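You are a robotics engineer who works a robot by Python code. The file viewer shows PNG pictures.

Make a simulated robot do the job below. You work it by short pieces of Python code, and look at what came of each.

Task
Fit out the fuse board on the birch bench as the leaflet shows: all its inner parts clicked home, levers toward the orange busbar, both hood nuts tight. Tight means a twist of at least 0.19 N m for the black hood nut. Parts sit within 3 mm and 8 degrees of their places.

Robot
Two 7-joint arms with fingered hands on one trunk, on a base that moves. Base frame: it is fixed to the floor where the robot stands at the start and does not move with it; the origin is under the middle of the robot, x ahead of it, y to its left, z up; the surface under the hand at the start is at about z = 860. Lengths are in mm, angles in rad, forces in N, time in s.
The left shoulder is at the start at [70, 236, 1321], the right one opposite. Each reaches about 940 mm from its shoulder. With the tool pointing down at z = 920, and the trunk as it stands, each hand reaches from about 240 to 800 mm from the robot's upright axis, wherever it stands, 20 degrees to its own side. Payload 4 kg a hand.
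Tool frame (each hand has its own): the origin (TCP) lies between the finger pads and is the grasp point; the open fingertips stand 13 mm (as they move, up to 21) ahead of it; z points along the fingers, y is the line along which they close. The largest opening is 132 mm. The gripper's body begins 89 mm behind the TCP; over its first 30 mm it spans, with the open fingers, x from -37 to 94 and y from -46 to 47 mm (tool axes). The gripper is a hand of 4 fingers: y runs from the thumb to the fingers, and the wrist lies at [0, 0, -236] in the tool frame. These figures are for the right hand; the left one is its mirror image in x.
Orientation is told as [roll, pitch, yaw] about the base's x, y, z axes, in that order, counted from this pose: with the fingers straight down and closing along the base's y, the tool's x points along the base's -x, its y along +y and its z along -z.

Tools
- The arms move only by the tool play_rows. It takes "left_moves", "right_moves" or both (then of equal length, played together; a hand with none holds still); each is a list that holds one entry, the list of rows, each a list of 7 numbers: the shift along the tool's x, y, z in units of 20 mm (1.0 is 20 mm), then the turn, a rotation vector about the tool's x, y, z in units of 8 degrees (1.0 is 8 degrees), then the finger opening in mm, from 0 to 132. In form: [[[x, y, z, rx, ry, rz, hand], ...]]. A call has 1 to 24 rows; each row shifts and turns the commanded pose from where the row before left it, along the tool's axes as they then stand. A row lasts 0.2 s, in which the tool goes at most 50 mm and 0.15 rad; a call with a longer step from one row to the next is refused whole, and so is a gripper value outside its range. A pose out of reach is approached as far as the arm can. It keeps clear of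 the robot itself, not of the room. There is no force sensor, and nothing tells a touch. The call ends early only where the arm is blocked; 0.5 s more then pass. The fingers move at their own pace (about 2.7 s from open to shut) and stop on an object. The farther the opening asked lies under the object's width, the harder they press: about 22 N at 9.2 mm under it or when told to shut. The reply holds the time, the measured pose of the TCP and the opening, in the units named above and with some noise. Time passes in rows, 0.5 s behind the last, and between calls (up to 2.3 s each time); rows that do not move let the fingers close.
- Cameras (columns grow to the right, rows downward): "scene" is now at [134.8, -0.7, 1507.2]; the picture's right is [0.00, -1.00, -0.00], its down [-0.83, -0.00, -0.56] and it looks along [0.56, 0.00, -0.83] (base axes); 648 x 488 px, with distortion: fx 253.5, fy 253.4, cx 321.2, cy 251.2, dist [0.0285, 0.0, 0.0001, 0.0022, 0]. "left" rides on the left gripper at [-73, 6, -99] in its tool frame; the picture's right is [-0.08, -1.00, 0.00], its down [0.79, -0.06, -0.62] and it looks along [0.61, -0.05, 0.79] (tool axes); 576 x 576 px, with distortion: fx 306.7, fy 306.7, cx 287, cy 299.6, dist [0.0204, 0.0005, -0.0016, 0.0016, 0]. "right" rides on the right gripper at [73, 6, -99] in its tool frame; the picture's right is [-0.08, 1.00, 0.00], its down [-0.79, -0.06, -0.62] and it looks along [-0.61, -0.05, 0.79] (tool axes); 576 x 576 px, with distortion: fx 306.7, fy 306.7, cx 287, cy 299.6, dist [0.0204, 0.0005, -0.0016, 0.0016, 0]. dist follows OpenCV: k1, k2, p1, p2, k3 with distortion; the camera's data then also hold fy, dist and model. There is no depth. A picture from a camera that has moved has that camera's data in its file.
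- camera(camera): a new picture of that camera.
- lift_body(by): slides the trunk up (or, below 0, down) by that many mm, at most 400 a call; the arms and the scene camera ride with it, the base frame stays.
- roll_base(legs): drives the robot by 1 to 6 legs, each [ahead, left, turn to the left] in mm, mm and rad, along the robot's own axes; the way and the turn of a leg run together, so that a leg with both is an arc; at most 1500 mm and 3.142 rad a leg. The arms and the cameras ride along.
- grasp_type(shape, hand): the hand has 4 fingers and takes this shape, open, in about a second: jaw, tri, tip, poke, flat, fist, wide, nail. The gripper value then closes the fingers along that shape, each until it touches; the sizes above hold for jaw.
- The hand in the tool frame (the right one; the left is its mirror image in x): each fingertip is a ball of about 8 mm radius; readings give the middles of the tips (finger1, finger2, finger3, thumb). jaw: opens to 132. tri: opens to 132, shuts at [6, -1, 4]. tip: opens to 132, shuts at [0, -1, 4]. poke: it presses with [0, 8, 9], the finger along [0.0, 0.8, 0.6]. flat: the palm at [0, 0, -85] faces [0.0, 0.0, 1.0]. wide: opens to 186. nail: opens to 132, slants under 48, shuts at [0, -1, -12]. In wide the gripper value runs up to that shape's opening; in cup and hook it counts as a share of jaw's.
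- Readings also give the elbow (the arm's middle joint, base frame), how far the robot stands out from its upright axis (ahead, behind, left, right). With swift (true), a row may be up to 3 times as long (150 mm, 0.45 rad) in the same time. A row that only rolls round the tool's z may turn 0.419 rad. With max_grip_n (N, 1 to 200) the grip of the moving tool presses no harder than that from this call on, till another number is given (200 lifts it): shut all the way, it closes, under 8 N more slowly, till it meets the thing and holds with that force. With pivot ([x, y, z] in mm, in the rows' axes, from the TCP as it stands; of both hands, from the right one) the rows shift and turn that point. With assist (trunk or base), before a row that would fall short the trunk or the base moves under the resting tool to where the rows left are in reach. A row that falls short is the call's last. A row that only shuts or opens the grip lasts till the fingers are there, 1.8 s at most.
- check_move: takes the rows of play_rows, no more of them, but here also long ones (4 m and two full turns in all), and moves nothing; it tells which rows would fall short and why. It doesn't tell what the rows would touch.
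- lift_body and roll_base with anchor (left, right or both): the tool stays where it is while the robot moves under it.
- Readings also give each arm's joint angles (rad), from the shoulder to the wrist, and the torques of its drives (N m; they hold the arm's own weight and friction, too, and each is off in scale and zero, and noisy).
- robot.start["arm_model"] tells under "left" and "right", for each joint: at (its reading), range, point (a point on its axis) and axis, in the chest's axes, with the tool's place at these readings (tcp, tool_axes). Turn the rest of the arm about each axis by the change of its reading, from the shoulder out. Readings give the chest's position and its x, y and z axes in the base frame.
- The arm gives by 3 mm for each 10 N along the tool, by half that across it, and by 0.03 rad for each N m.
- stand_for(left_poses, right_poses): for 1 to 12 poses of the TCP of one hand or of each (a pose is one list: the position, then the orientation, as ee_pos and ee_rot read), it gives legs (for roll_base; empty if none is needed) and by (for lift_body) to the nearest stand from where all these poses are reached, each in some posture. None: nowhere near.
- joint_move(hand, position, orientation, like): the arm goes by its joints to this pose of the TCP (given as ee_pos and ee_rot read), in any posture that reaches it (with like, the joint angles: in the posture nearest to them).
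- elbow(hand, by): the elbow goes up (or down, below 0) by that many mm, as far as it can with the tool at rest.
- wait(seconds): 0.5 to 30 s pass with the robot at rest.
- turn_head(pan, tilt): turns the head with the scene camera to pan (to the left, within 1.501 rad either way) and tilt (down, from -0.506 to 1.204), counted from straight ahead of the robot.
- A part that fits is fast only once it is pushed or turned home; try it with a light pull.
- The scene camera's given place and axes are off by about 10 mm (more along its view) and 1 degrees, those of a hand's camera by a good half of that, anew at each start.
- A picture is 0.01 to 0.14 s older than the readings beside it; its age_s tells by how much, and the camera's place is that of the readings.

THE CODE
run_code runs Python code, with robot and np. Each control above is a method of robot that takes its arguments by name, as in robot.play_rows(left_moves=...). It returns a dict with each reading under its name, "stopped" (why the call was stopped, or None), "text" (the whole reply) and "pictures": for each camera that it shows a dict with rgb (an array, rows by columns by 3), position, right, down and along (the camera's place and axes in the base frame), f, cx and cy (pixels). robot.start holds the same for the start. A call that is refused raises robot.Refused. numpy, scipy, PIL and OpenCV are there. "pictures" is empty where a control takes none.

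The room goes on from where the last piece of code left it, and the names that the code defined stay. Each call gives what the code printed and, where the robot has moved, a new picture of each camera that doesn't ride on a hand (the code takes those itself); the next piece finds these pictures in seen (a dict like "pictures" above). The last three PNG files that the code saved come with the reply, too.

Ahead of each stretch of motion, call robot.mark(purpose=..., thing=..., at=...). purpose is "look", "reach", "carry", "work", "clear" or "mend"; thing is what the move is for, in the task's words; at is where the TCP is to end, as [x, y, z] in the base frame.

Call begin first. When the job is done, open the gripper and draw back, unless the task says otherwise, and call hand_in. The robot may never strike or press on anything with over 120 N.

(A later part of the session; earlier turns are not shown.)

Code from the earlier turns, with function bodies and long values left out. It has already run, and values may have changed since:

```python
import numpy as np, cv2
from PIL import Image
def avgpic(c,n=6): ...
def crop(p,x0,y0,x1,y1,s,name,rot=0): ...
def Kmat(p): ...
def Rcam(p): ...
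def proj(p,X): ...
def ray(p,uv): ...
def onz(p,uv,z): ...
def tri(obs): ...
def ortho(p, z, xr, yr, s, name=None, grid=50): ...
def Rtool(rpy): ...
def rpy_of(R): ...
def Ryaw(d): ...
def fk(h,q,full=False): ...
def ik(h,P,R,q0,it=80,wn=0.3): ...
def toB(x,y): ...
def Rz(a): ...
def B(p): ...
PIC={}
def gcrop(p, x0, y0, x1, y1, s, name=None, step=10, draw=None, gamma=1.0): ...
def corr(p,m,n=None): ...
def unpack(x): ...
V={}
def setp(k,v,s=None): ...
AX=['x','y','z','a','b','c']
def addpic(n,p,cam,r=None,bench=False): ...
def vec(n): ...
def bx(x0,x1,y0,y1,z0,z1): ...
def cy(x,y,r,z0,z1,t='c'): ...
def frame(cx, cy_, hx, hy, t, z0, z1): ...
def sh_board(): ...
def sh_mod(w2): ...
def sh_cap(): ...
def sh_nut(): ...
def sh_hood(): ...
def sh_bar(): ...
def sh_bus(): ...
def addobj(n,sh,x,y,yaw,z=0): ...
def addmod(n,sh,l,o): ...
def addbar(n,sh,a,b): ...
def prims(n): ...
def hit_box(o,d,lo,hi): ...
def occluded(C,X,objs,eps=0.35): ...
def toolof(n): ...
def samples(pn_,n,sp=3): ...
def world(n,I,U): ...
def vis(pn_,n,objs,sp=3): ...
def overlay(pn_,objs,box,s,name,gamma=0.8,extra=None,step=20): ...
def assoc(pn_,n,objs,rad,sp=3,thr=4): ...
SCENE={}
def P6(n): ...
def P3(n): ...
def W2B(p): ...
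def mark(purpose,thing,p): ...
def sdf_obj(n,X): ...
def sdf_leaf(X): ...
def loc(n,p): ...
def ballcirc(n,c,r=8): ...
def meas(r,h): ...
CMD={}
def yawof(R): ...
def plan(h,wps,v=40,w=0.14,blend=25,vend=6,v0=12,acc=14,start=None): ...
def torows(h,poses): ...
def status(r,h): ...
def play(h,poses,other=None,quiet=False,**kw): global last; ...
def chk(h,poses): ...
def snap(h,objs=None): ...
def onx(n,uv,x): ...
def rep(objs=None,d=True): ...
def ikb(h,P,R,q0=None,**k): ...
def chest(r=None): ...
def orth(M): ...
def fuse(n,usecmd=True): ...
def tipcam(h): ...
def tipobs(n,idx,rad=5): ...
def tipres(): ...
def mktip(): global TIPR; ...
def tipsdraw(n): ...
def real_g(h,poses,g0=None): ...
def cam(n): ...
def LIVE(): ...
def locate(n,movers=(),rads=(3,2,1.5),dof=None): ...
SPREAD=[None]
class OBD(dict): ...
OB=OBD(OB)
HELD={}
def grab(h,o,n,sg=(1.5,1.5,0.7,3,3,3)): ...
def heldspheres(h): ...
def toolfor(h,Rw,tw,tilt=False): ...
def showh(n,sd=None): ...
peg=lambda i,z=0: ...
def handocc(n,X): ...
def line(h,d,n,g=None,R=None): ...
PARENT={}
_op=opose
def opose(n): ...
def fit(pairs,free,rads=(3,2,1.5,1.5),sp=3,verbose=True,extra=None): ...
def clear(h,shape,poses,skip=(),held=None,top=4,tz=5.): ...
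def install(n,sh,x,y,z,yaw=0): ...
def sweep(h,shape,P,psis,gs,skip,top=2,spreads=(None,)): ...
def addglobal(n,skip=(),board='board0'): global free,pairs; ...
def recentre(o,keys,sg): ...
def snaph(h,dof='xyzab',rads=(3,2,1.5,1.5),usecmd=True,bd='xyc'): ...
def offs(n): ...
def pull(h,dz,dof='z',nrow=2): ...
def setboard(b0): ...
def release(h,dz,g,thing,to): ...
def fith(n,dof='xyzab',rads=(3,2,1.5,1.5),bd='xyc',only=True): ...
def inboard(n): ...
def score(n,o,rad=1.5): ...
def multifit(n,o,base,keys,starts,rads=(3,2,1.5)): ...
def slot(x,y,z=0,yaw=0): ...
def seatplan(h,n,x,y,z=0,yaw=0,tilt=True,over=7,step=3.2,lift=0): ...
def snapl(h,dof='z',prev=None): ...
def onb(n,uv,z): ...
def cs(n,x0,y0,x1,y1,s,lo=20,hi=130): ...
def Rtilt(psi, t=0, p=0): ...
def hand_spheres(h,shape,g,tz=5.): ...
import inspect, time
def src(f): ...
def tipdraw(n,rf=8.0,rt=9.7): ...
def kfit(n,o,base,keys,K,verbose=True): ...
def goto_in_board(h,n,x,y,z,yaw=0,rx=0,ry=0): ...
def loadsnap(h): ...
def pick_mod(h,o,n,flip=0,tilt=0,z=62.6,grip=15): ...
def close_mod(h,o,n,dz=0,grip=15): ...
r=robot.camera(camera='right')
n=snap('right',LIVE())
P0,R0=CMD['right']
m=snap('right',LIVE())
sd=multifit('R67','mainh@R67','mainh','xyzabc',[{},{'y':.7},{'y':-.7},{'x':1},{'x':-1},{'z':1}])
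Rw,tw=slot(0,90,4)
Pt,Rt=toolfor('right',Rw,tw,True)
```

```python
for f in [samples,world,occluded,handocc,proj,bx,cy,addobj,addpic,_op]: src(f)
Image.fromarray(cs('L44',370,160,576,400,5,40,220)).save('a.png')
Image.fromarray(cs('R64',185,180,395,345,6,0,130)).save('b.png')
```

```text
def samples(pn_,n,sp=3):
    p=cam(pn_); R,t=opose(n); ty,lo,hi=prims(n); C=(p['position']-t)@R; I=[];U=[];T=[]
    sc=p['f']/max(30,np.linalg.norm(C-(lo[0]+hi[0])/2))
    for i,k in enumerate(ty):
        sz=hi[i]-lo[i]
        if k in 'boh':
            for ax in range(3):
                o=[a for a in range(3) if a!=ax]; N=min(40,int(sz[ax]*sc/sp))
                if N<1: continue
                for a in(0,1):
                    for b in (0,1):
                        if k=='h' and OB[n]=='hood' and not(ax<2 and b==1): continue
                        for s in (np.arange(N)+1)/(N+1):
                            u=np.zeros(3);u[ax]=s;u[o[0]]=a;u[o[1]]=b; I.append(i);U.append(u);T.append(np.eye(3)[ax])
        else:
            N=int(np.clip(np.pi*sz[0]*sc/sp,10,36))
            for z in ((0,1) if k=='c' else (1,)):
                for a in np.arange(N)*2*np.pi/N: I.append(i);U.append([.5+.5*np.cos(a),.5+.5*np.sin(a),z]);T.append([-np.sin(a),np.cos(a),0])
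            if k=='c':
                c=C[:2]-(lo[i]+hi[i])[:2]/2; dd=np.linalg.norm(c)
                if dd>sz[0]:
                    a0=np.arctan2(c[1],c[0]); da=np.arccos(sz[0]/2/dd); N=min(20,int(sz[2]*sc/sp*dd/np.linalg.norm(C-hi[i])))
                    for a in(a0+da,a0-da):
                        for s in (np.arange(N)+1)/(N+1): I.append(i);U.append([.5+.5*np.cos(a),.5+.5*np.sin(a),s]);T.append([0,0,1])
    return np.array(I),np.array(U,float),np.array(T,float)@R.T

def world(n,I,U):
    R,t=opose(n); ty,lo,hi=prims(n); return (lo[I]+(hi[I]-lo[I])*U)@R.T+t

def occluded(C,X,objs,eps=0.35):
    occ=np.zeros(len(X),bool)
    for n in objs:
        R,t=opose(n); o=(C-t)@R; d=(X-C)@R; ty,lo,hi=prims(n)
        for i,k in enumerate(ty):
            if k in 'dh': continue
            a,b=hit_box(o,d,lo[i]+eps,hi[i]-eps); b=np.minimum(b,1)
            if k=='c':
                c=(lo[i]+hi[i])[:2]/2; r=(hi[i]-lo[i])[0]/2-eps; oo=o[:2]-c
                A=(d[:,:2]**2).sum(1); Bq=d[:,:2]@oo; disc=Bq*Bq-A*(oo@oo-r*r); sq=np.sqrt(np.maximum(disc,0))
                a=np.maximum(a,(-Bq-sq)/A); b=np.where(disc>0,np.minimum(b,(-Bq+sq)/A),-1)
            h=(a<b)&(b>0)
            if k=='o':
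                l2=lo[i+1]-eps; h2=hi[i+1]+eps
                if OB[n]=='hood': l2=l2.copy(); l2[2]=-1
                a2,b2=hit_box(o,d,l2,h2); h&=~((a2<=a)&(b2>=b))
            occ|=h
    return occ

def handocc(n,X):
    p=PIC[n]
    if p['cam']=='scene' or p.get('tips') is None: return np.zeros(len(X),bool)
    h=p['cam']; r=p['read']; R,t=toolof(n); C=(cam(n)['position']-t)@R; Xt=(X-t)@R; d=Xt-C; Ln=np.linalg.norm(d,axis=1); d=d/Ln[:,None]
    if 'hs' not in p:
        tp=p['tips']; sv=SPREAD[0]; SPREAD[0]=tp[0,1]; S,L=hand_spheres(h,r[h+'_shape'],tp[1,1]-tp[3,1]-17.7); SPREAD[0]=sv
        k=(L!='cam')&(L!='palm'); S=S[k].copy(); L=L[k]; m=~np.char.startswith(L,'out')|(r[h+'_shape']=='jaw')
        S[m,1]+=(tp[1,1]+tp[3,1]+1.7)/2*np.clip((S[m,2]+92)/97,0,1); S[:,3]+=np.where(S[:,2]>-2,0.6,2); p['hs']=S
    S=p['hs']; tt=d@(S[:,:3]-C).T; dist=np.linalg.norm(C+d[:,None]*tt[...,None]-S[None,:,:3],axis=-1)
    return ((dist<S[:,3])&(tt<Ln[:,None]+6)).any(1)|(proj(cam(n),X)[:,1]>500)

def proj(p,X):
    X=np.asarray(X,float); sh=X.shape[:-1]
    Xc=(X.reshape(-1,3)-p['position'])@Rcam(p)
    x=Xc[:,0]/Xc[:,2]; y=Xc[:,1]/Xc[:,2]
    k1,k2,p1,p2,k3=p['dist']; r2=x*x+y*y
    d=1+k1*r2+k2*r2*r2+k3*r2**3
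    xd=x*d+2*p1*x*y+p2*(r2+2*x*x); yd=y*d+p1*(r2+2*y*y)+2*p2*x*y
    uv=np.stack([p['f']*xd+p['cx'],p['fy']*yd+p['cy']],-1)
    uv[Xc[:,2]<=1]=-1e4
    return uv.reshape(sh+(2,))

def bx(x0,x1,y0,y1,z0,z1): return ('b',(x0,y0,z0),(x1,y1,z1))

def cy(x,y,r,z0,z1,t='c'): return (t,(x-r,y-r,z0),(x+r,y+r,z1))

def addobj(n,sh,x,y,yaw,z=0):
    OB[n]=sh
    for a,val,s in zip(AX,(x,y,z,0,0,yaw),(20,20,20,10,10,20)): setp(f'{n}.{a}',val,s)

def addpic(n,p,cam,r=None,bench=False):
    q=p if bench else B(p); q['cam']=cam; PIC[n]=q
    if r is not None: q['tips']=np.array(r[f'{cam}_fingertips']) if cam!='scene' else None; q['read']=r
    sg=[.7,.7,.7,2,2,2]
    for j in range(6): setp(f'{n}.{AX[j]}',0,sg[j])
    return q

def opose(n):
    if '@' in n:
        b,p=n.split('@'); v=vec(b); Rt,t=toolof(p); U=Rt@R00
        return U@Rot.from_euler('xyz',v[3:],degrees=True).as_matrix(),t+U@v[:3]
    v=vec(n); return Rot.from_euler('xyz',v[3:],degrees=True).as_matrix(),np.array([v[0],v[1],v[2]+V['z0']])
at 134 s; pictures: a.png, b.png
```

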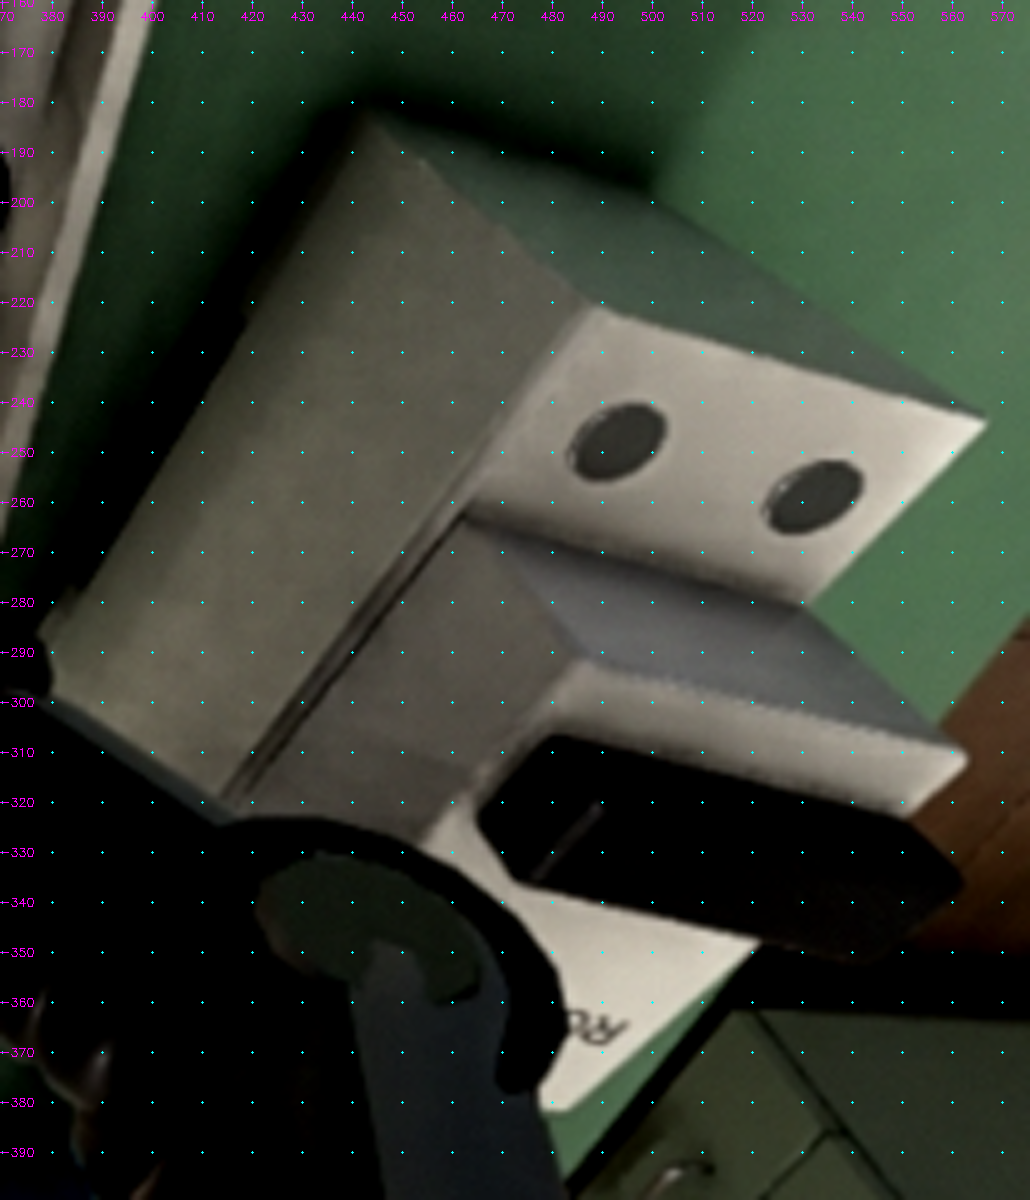

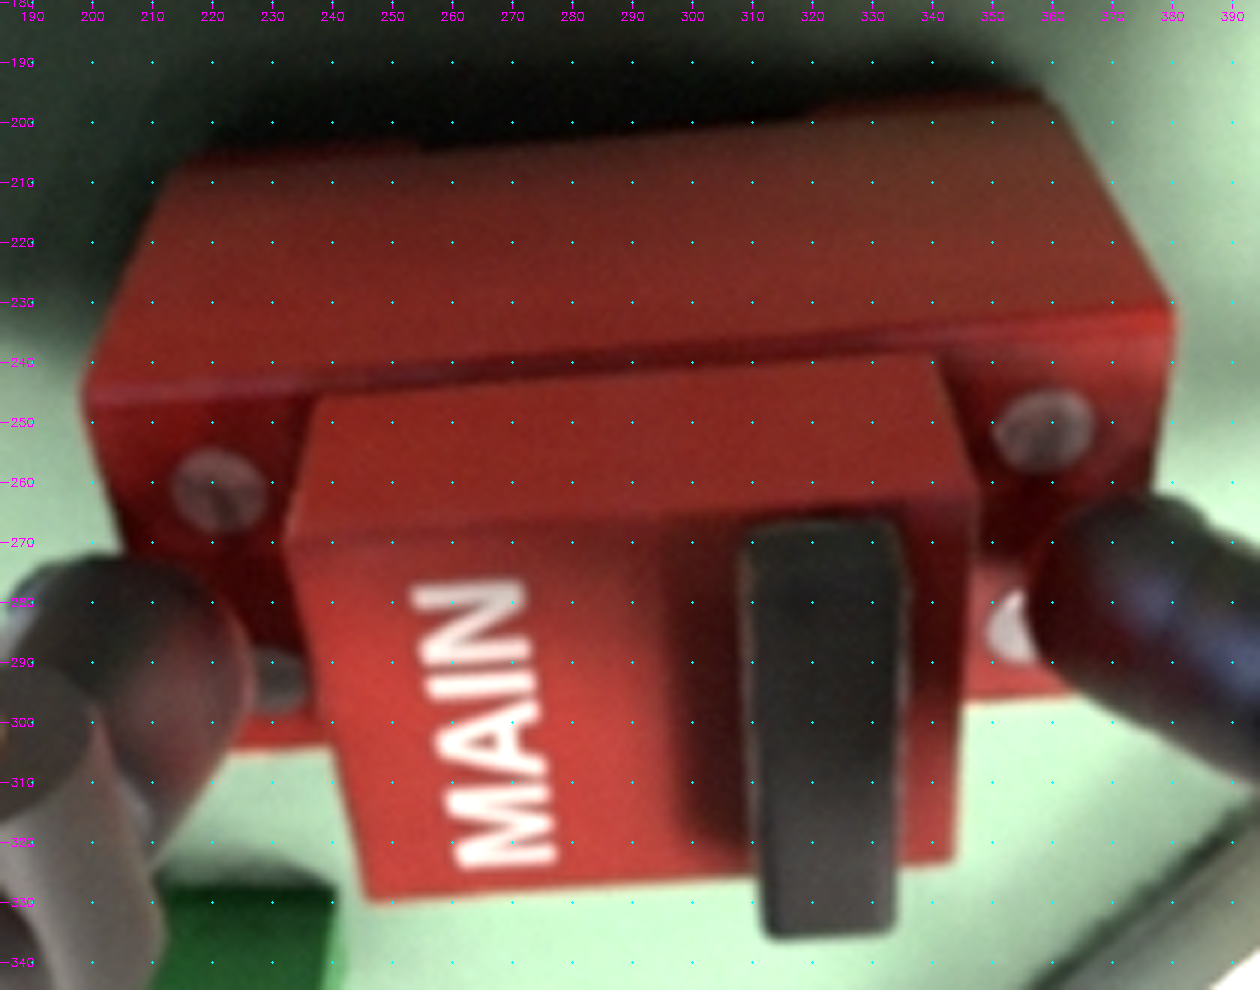

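```python
for k,v_,s in [('mL',40.3,.6),('mW',8.2,.5),('mH',49.3,1),('nL',22.5,.6),('nG',0.7,.4),('nH',68.9,1),('gZ',3,.7),('gX',18.3,.7),('fL',39.5,.7),('fG',0.2,.3),('lvL',4.9,.5),('lvG',1.6,.6),('lvH',76.8,1),('lvC',-12.1,.5),('scZ',0.6,.4),('scP',31,.4),('scR',3.2,.3),('scY',9,.4),('mD',9,.2)]: setp(k,v_,s)
RR=[1.1]
def sh_mod(w2):
    v=V; W=v['mW']+(v['mD'] if w2 else 0)
    P=[bx(-v['mL'],v['mL'],-W,W,v['gZ'],v['mH']),bx(-v['nL'],v['nL'],-W+v['nG'],W-v['nG'],v['mH'],v['nH']),bx(v['lvC']-v['lvL'],v['lvC']+v['lvL'],-W+v['lvG'],W-v['lvG'],v['nH'],v['lvH'])]
    P+=[bx(v['gX'],v['fL'],-W+v['fG'],W-v['fG'],0,v['gZ']),bx(-v['fL'],-v['gX'],-W+v['fG'],W-v['fG'],0,v['gZ'])]
    for sx in(-1,1):
        for y in ((-v['scY'],v['scY']) if w2 else (0,)): P.append(cy(sx*v['scP'],y,v['scR'],v['mH'],v['mH']+v['scZ'],'d'))
    return P
if 'samples0' not in globals(): samples0=samples; occluded0=occluded
ISM=lambda n:OB[n] in('m1','m2')
def samples(pn_,n,sp=3):
    if not ISM(n): return samples0(pn_,n,sp)
    p=cam(pn_); R,t=opose(n); ty,lo,hi=prims(n); C=(p['position']-t)@R; I=[];U=[];T=[]; E=np.eye(3)
    for i,k in enumerate(ty):
        sz=hi[i]-lo[i]; sc=p['f']/max(30,np.linalg.norm(C-(lo[i]+hi[i])/2))
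        if k=='d':
            N=int(np.clip(np.pi*sz[0]*sc/sp*1.6,10,48))
            for a in np.arange(N)*2*np.pi/N: I.append(i);U.append([.5+.5*np.cos(a),.5+.5*np.sin(a),1]);T.append([-np.sin(a),np.cos(a),0])
            continue
        r=RR[0] if i<3 else 0.5
        for ax in range(3):
            o=[a for a in range(3) if a!=ax]
            for a in(0,1):
                for b in (0,1):
                    if ax<2 and ((i in(1,2) and b==0) or (i>2 and b==1) or (i==0 and ax==1 and b==0)): continue
                    n1=E[o[0]]*(2*a-1); n2=E[o[1]]*(2*b-1); u=np.zeros(3); u[ax]=.5; u[o[0]]=a; u[o[1]]=b
                    c=lo[i]+sz*u-r*(n1+n2); d=C-c; d[ax]=0; d/=np.linalg.norm(d); f1,f2=d@n1,d@n2
                    if f1<=0 and f2<=0: continue
                    if f1>0 and f2>0: m=(n1+n2)/2**.5; dens=0.2
                    else: m=abs(f2)*n1+abs(f1)*n2; dens=1
                    N=min(50,int((sz[ax]-2*r)*sc/sp*dens*np.sqrt(max(0.05,1-((C-c)[ax]/np.linalg.norm(C-c))**2))))
                    for s in (np.arange(N)+.5)/max(N,1):
                        X=c+r*m; X[ax]=lo[i,ax]+r+(sz[ax]-2*r)*s
                        if i==0 and ax==0 and b==0 and abs(X[0])>V['gX']-1: continue
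                        I.append(i);U.append((X-lo[i])/sz);T.append(E[ax])
    return np.array(I),np.array(U,float),np.array(T,float)@R.T
def occluded(C,X,objs,eps=0.35):
    return occluded0(C,X,[o for o in objs if not ISM(o)],eps)|occluded0(C,X,[o for o in objs if ISM(o)],0.75)
prs=[('R63','main'),('R64','main'),('L41','blu2'),('L42','blu2'),('L51','blu2'),('L44','rcd'),('L45','rcd'),('R63','yel'),('R63','gr1'),('R63','grnR'),('L41','grnL'),('R64','yel'),('R64','grnR'),('L44','blu1'),('L54','blu2'),('R40','rcd')]
Ms=['main','blu2','rcd','yel','gr1','grnR','grnL','blu1']; Ps=list(dict.fromkeys(p for p,o in prs))
for o in Ms: recentre(o,'xyc',(1,1,1))
shp=['mL','mW','mH','nL','nG','nH','gZ','gX','fL','fG','lvL','lvG','lvH','lvC','scZ','scP','scR','scY','mD']
keep={k:V[k] for p in Ps for k in P6(p)}
t0=time.time()
sd=fit(prs+[(p,'board') for p in Ps if p[0]=='R' or p in('L44','L45','L54')],shp+sum([P3(o) for o in Ms],[])+sum([P6(p) for p in Ps],[]),rads=(3,2,1.5,1.5,1.2))
print(time.time()-t0,{k:(round(V[k],2),round(sd[k],2)) for k in shp}); print({p:vec(p) for p in Ps})
overlay('R64',SCENE['R64'],(185,180,395,345),6,'a.png',step=0,gamma=0.55)
overlay('L51',SCENE['L51'],(370,0,576,200),5,'b.png',step=0,gamma=0.7)
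overlay('L44',SCENE['L44'],(370,160,576,400),5,'c.png',step=0,gamma=0.7)
```

```text
n 5405 med|e| 0.26 last step 0.28
11.202408075332642 {'mL': (np.float64(40.33), np.float64(0.05)), 'mW': (np.float64(8.69), np.float64(0.04)), 'mH': (np.float64(48.53), np.float64(0.11)), 'nL': (np.float64(22.54), np.float64(0.04)), 'nG': (np.float64(1.02), np.float64(0.05)), 'nH': (np.float64(68.76), np.float64(0.09)), 'gZ': (np.float64(5.11), np.float64(0.15)), 'gX': (np.float64(17.93), np.float64(0.14)), 'fL': (np.float64(40.22), np.float64(0.07)), 'fG': (np.float64(0.71), np.float64(0.08)), 'lvL': (np.float64(4.8), np.float64(0.04)), 'lvG': (np.float64(2.05), np.float64(0.08)), 'lvH': (np.float64(76.64), np.float64(0.1)), 'lvC': (np.float64(-11.99), np.float64(0.05)), 'scZ': (np.float64(0.5), np.float64(0.06)), 'scP': (np.float64(31.14), np.float64(0.05)), 'scR': (np.float64(3.46), np.float64(0.02)), 'scY': (np.float64(8.98), np.float64(0.05)), 'mD': (np.float64(8.97), np.float64(0.04))}
{'R63': array([ 0.33,  0.14,  1.02, -1.29,  0.24, -1.  ]), 'R64': array([ 0.66, -0.19,  1.82, -1.18,  0.12, -0.35]), 'L41': array([-0.16,  0.23,  0.3 , -0.01, -0.46, -0.01]), 'L42': array([-0.18,  0.08, -0.03,  0.04,  0.28,  0.13]), 'L51': array([-0.08,  0.41, -0.04,  0.6 ,  1.01, -0.25]), 'L44': array([ 0.57, -0.67, -0.54, -0.15, -0.35,  1.03]), 'L45': array([-0.62, -0.34, -0.29, -0.52, -1.94, -0.52]), 'L54': array([ 0.14, -0.14, -0.22, -1.2 , -0.81, -0.59]), 'R40': array([-0.17, -1.36,  0.47, -0.94,  2.26, -0.04])}
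at 134 s; pictures: a.png, b.png, c.png
```

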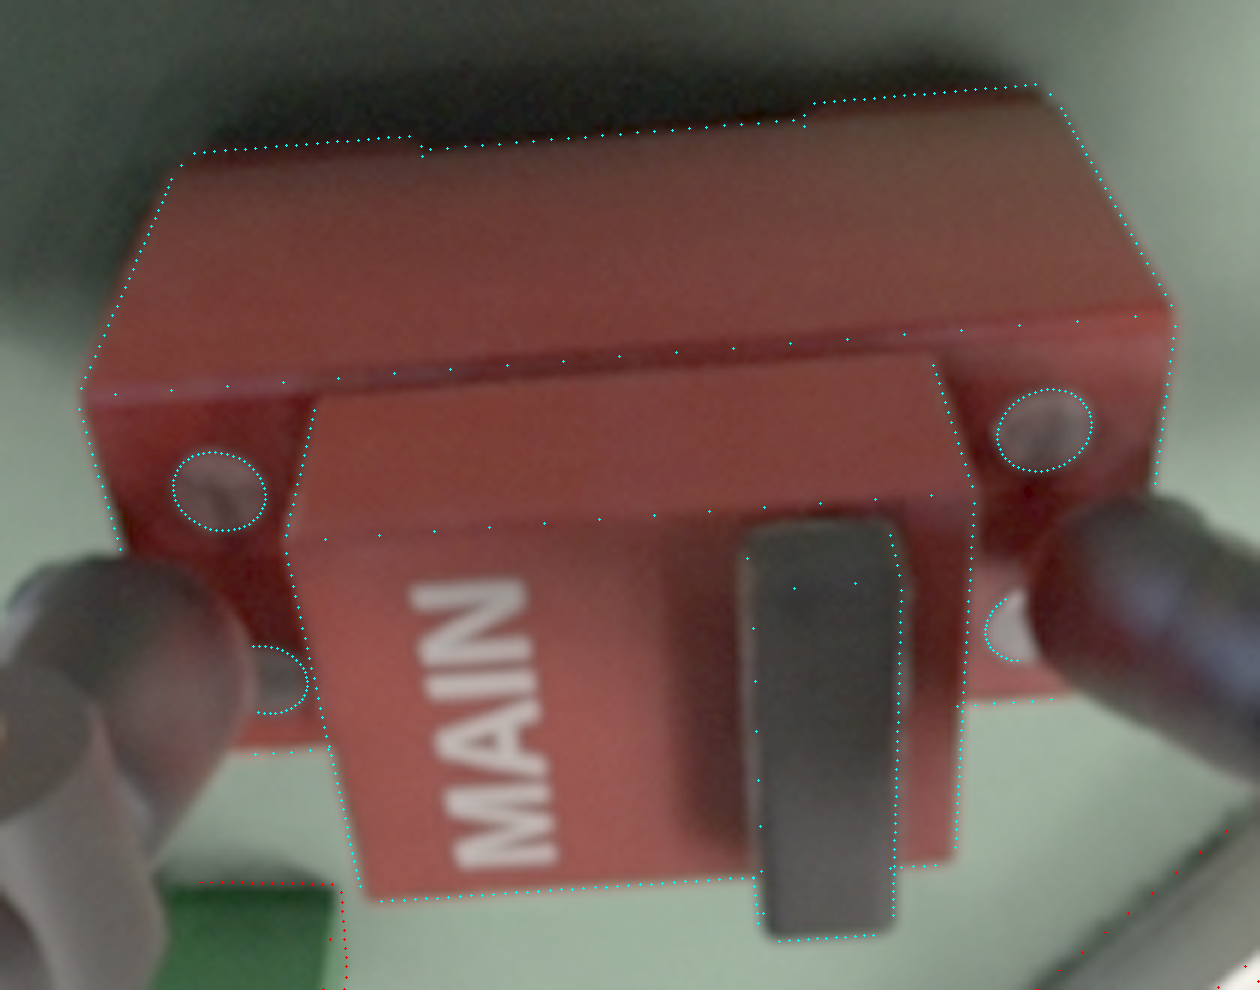

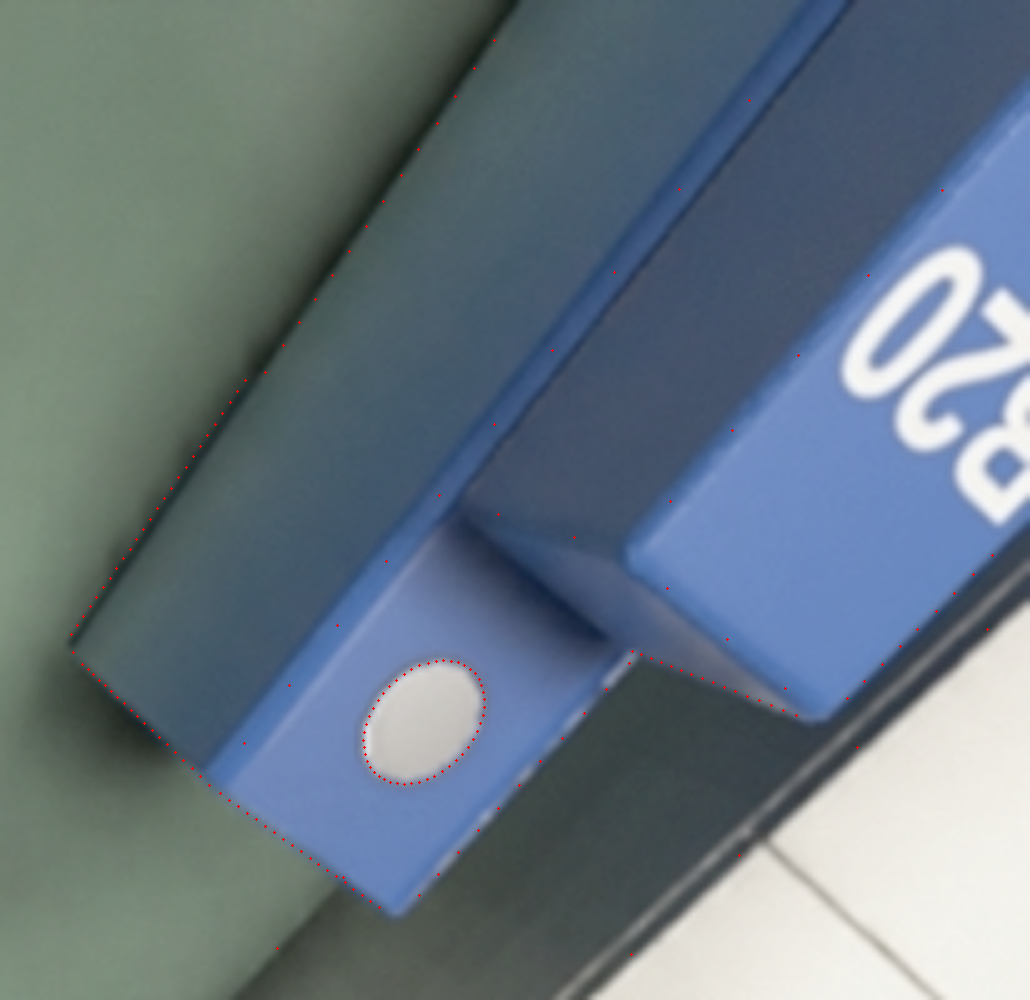

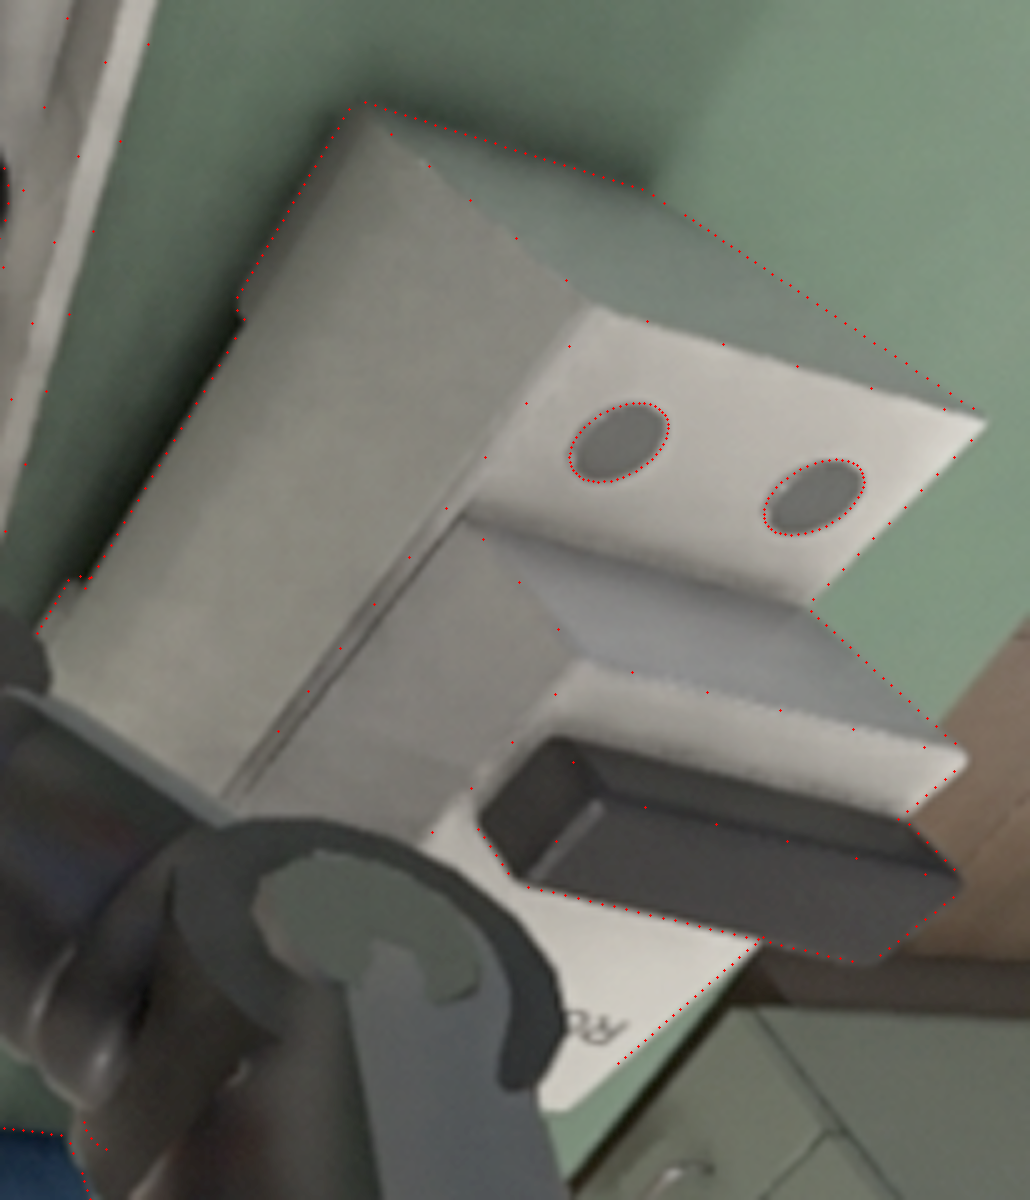

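```python
def fitheld(n,starts=None,sg=(2,2,1.5,3,3,3)):
    h=PIC[n]['cam']; b=HELD[h]; recentre(b,'xyzabc',sg)
    sd=multifit(n,f'{b}@{n}',b,'xyzabc',starts or [{},{'y':.8},{'y':-.8},{'x':1},{'x':-1},{'z':1},{'z':-1}],rads=(3,2,1.5,1.2)); showh(n,sd)
fit([('R67',a) for a in LIVE()],P6('R67'),rads=(3,2,1.5),verbose=False)
fitheld('R67')
overlay('R67',SCENE['R67'],(170,170,400,350),5,'b.png',step=0,gamma=0.55)
dP,dR=offs('R67')
v=vec('mainh'); Rw,tw=slot(0,86,13); Pt,Rt=toolfor('right',Rw,tw,True); print(Pt,yawof(Rt))
P0,R0=CMD['right']
wp=[(P0+[0,0,20],R0,0,12),(P0+[3,12,95],R0,0,26),(np.r_[Pt[:2]+[0,-75],1025],Rt,0,38),(Pt-dP+[0,0,22],Rt,0,22),(Pt-dP,Rt,0,10)]
pr=plan('right',wp,v0=5,vend=4)
SPREAD[0]=77; print(len(pr),clear('right','tip',[(p+dP,r,41) for p,r,g in pr[1:]],held=heldspheres('right'),top=6)); SPREAD[0]=None; print(chk('right',pr))
```

```text
scores [228, 219, 228, 228, 228, 228, 228] mainh [ -0.07  -4.9  -65.67   0.41   0.11 -89.86] sd [0.11 0.11 0.13 0.16 0.12 0.15]
R67 tool-cmd [ 0.39 -0.37  0.83] rot mrad [1.1 0.3 3.9] noise [ 0.31 -0.14  0.17 -0.66  0.22  0.39]
  in hand [ -0.07  -4.9  -65.67   0.41   0.11 -89.86] sd [0.11 0.11 0.13 0.16 0.12 0.15] | in board [ -46.78 -271.95    0.01] [  0.37   0.22 -50.95]
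[643.75 198.06 955.45] 90.15778562515962
19 [('board', (5.0, 'held')), ('bbarI', (15.4, 'held')), ('mat', (19.5, 'held')), ('capP0', (19.7, 'held')), ('busI', (27.7, 'held')), ('blu1', (28.5, 'outtip'))]
every row is in reach
right fingertips at the last pose, as now bent (base frame): [[570.0, 0.0, 966.0], [649.0, -1.0, 951.0], [586.0, 44.0, 963.0], [705.0, -18.0, 953.0]]
at 134 s; pictures: scene, b.png
```

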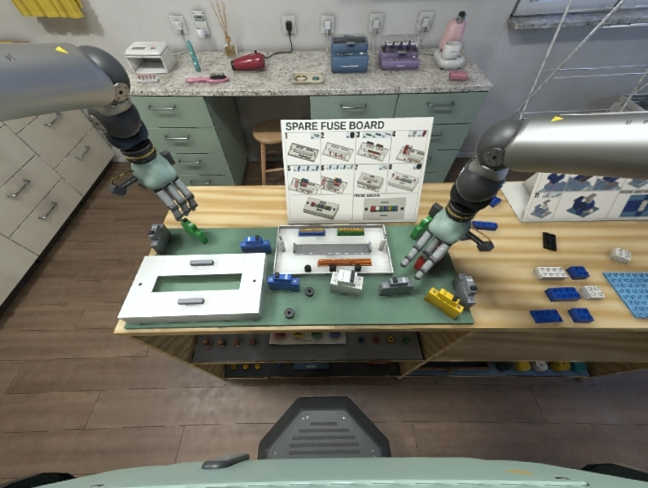

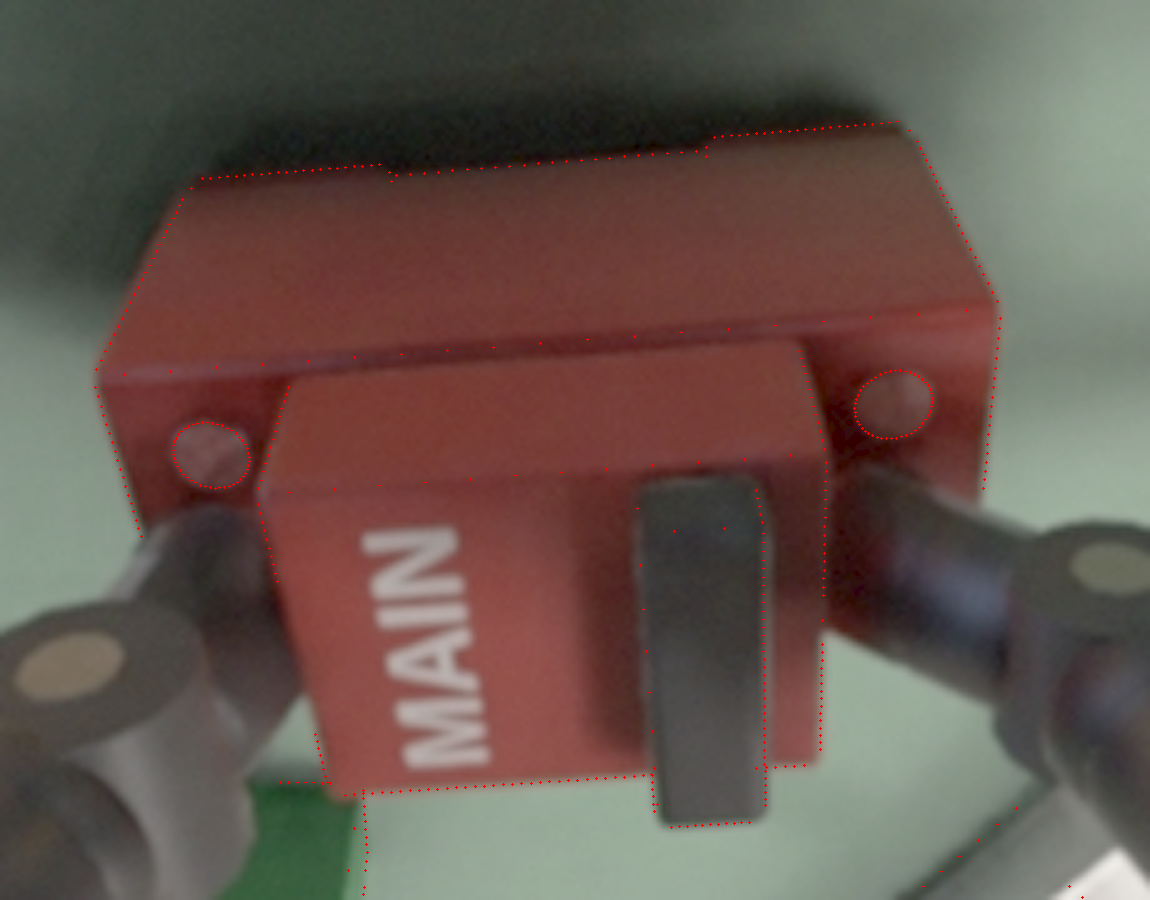

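```python
mark('carry','red MAIN switch',Pt+[0,4,-12])
play('right',pr)
def snapm(h,usecmd=True,box=(150,130,430,370)):
    n=snap(h,LIVE()); fuse(n,usecmd); SCENE[n].append(f'{HELD[h]}@{n}')
    recentre('board','xyc',(2,2,1)); objs=[a for a in SCENE[n] if a=='board' or a in PARENT]
    fit([(n,a) for a in objs],P6(n)+['board.x','board.y','board.c'],rads=(4,3,2,1.5),verbose=False); print('board',vec('board'))
    fitheld(n); overlay(n,SCENE[n],box,4.5,'a.png',step=0,gamma=0.7); return n
n=snapm('right'); overlay(n,SCENE[n],(0,0,576,576),2,'b.png',step=0)
```

```text
right t=139.5 stop=None cmd=[643.36 198.43 954.61] yaw=90.2 meas-cmd=[-2.08  0.85  1.19] rot(mrad)=[ 2. -3.  3.] grip=40.2 tips=[[22.8, 80.3, 2.7], [-0.4, 23.9, 5.2], [-23.0, 78.0, 2.8], [-0.1, -32.8, 2.8]]
   q=[1.749, -0.122, -2.089, 1.138, -1.141, 0.372, -0.271] tau=[19.04, 1.95, 4.36, -3.37, -0.06, -0.11, -0.1] trunk=[-800.0, 140.0]
board [649.31 112.62   0.     0.     0.     0.39]
scores [227, 227, 227, 227, 227, 227, 227] mainh [  0.16  -4.56 -65.31   0.74  -0.   -90.13] sd [0.09 0.11 0.14 0.12 0.12 0.13]
R68 tool-cmd [-0.97 -0.41  1.91] rot mrad [ 2.7 -0.8  3.6] noise [-0.01 -0.11  0.88 -1.01  2.59 -0.01]
  in hand [  0.16  -4.56 -65.31   0.74  -0.   -90.13] sd [0.09 0.11 0.14 0.12 0.12 0.13] | in board [-1.59 85.31 20.91] [ 0.49 -0.16 -0.16]
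at 139 s; pictures: scene, a.png, b.png
```

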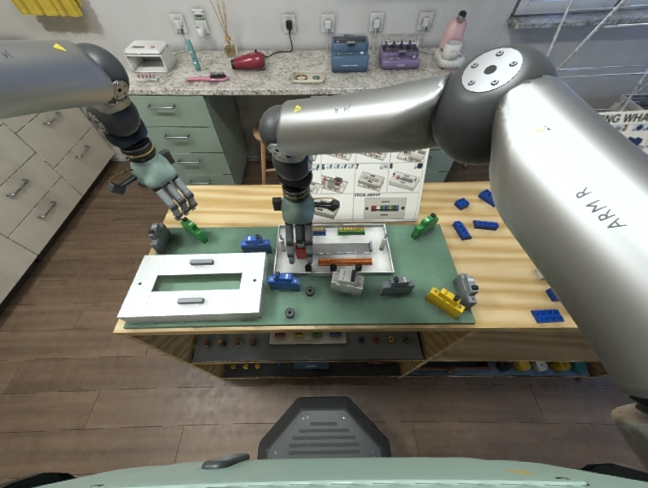

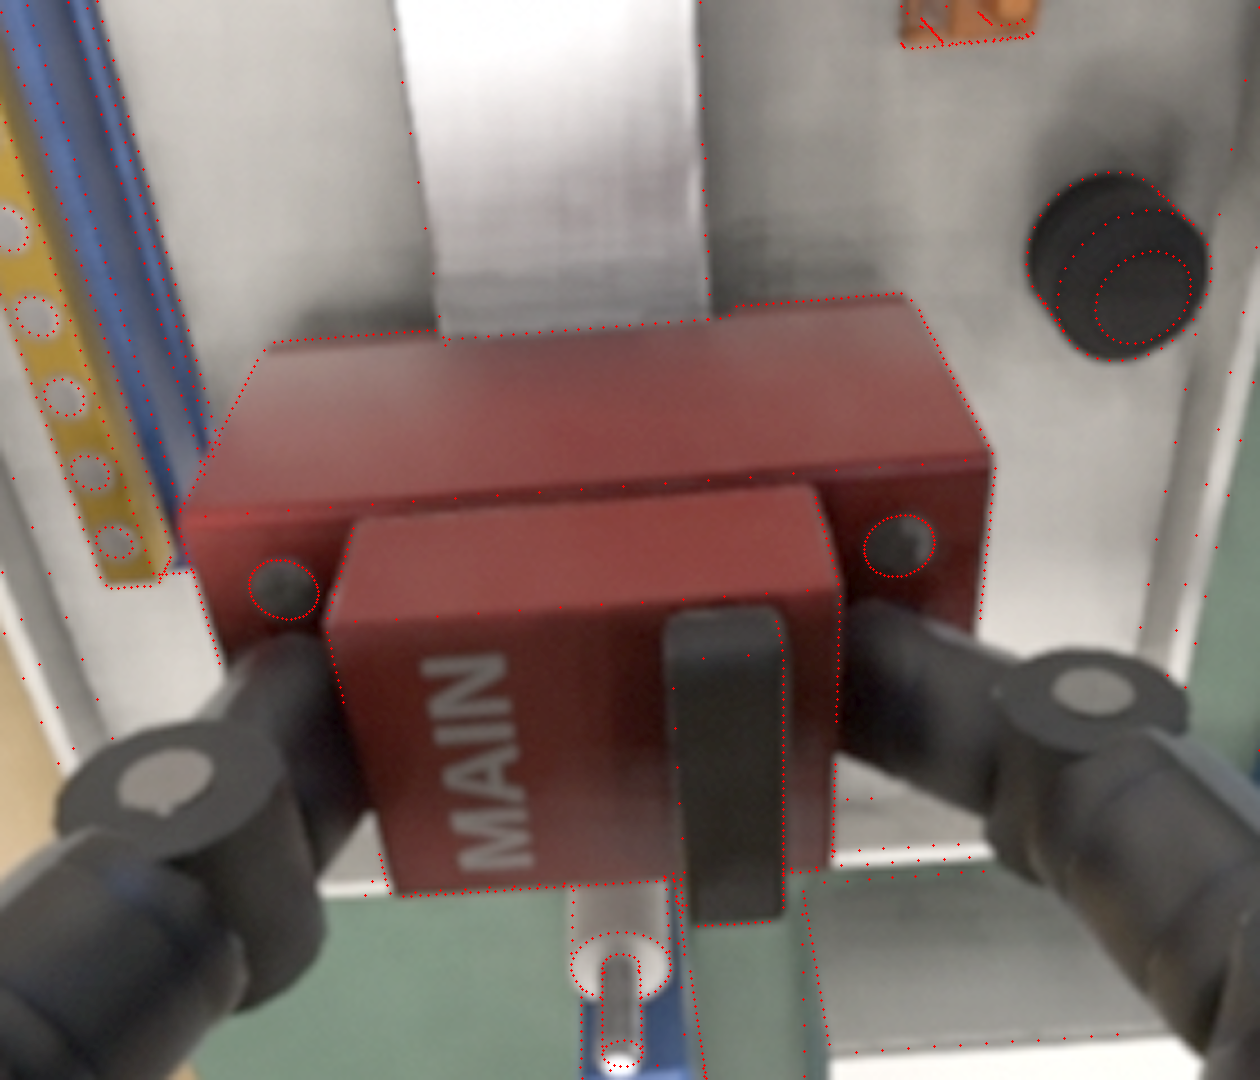

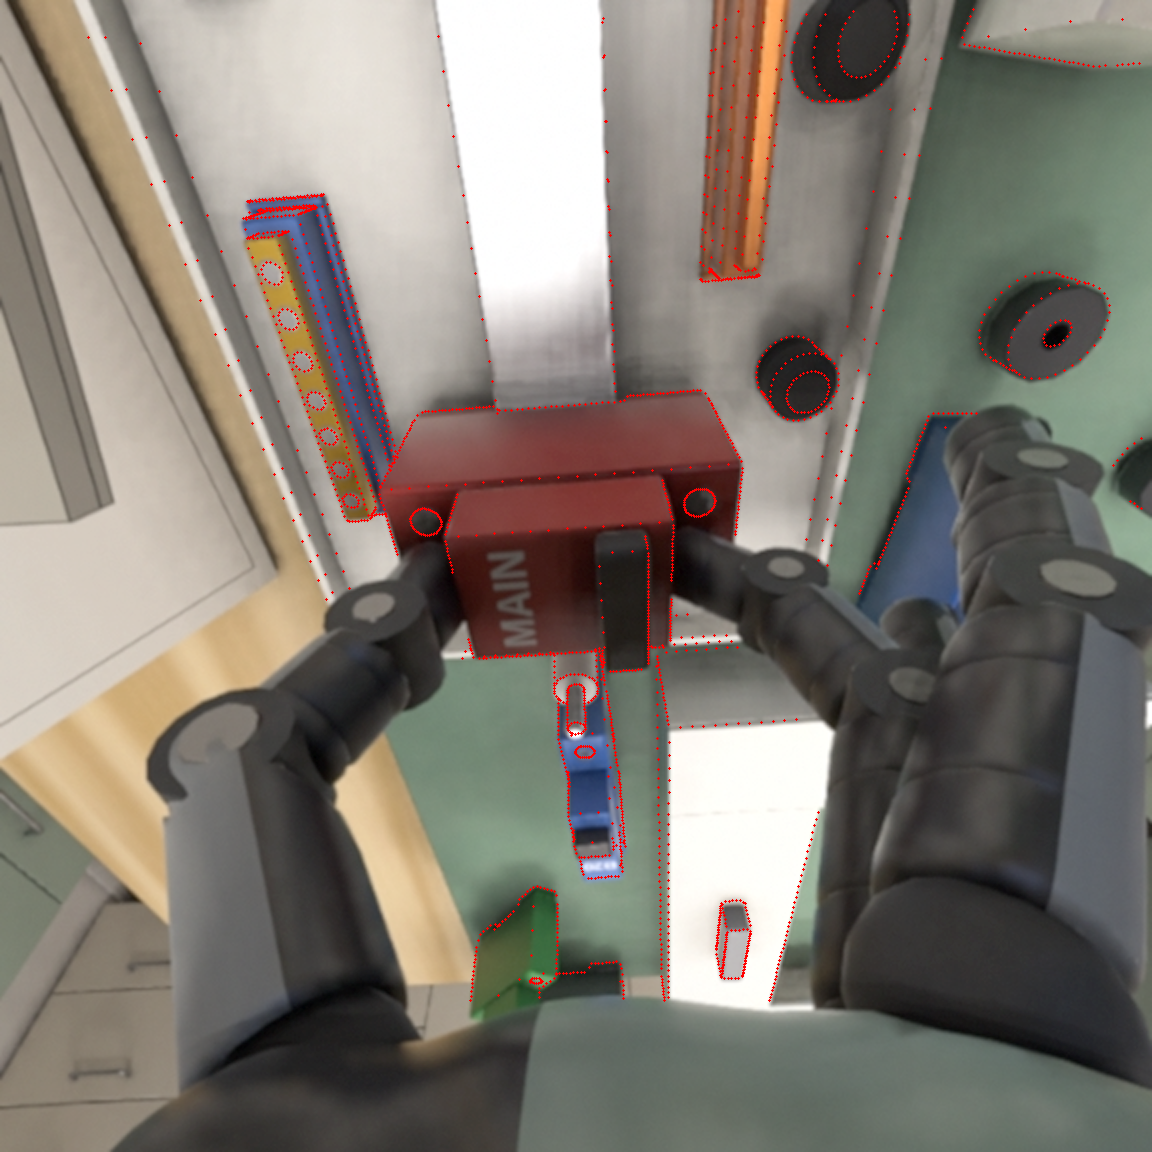

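```python
P1,R1=goto_in_board('right','R68',0,90,7.6)
Pm=P1+[0,-1.5,2.5]
play('right',[(0.5*(CMD['right'][0]+Pm),R1,0),(Pm,R1,0),(P1+[0,0,0.8],R1,0),(P1,R1,0)])
n=snapm('right'); Image.fromarray(cs(n,215,180,365,225,9,20,200)).save('b.png')
```

```text
shift [ 1.74  5.24 -6.82] turn deg [-0.49  0.16  0.16]
right t=140.4 stop=None cmd=[645.1  203.67 947.79] yaw=90.3 meas-cmd=[-1.25 -1.26  1.11] rot(mrad)=[ 2. -1.  2.] grip=40.1 tips=[[23.1, 78.1, 3.2], [-0.4, 23.9, 5.2], [-22.5, 77.0, 3.4], [-0.1, -32.8, 2.8]]
   q=[1.733, -0.157, -2.107, 1.086, -1.143, 0.389, -0.284] tau=[18.91, 1.5, 4.04, -3.62, -0.06, -0.21, -0.05] trunk=[-800.0, 140.0]
board [649.3  112.46   0.     0.     0.     0.43]
scores [225, 225, 225, 184, 225, 225, 225] mainh [  0.27  -4.58 -65.68   0.75  -0.32 -89.97] sd [0.1  0.1  0.14 0.13 0.1  0.13]
R69 tool-cmd [-0.84 -0.74  2.15] rot mrad [2.2 1.5 2.7] noise [ 0.    0.02  1.05 -0.83  2.44 -0.  ]
  in hand [  0.27  -4.58 -65.68   0.75  -0.32 -89.97] sd [0.1  0.1  0.14 0.13 0.1  0.13] | in board [ 0.07 89.89 13.94] [-0.01 -0.18  0.07]
at 140 s; pictures: scene, a.png, b.png
```

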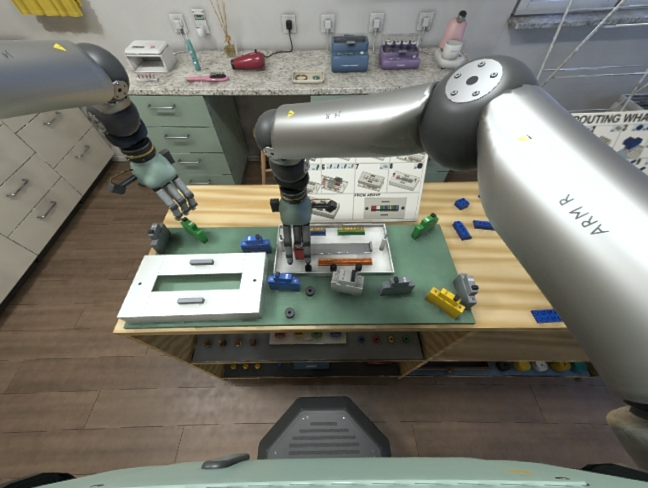

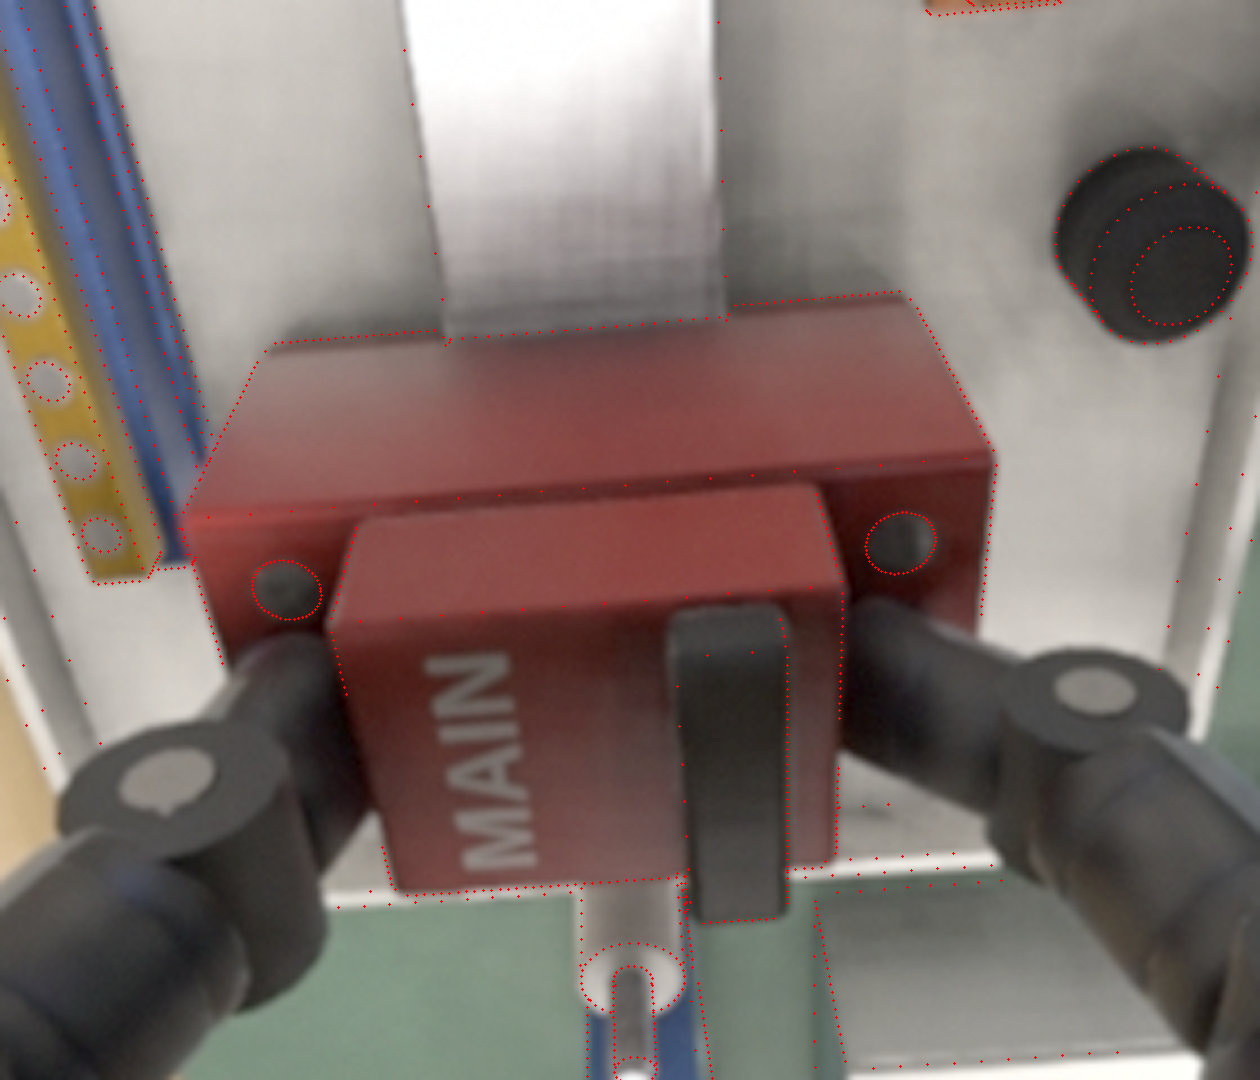

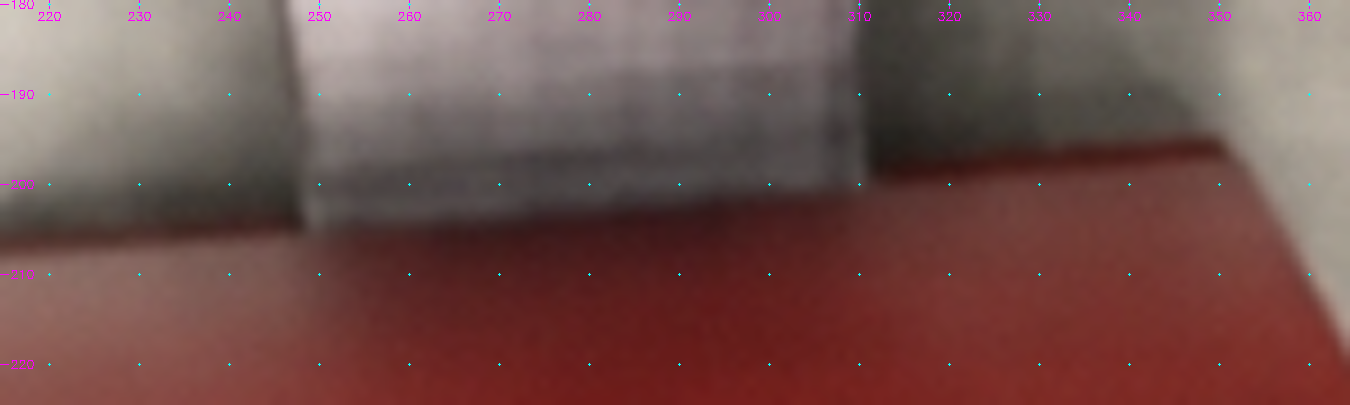

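```python
P0,R0=CMD['right']
play('right',[(P0+[0,0.1,-1.5],R0,0),(P0+[0,0.2,-3.2],R0,0),(P0+[0,0.2,-5],R0,0)])
n=snapm('right',False)
```

```text
right t=141.3 stop=None cmd=[645.1  203.87 942.79] yaw=90.3 meas-cmd=[-2.05  0.7   2.51] rot(mrad)=[ 2. -3.  1.] grip=40.1 tips=[[23.1, 78.1, 3.2], [-0.4, 23.9, 5.2], [-22.5, 77.0, 3.4], [-0.1, -32.8, 2.8]]
   q=[1.724, -0.162, -2.11, 1.079, -1.14, 0.382, -0.284] tau=[17.98, 1.52, 4.1, -2.77, -0.05, -0.04, -0.02] trunk=[-800.0, 140.0]
board [648.93 112.45   0.     0.     0.     0.33]
scores [216, 216, 218, 182, 216, 218, 216] mainh [ -0.16  -4.73 -64.98   0.48  -0.42 -89.99] sd [0.09 0.1  0.14 0.11 0.1  0.12]
R70 tool-cmd [-1.08 -0.06  2.63] rot mrad [ 1.8 -0.9  0.3] noise [ 0.04  0.    0.22 -0.25  2.63  0.01]
  in hand [ -0.16  -4.73 -64.98   0.48  -0.42 -89.99] sd [0.09 0.1  0.14 0.11 0.1  0.12] | in board [ 0.35 90.33 10.14] [-0.31 -0.43  0.02]
at 141 s; pictures: scene, a.png
```

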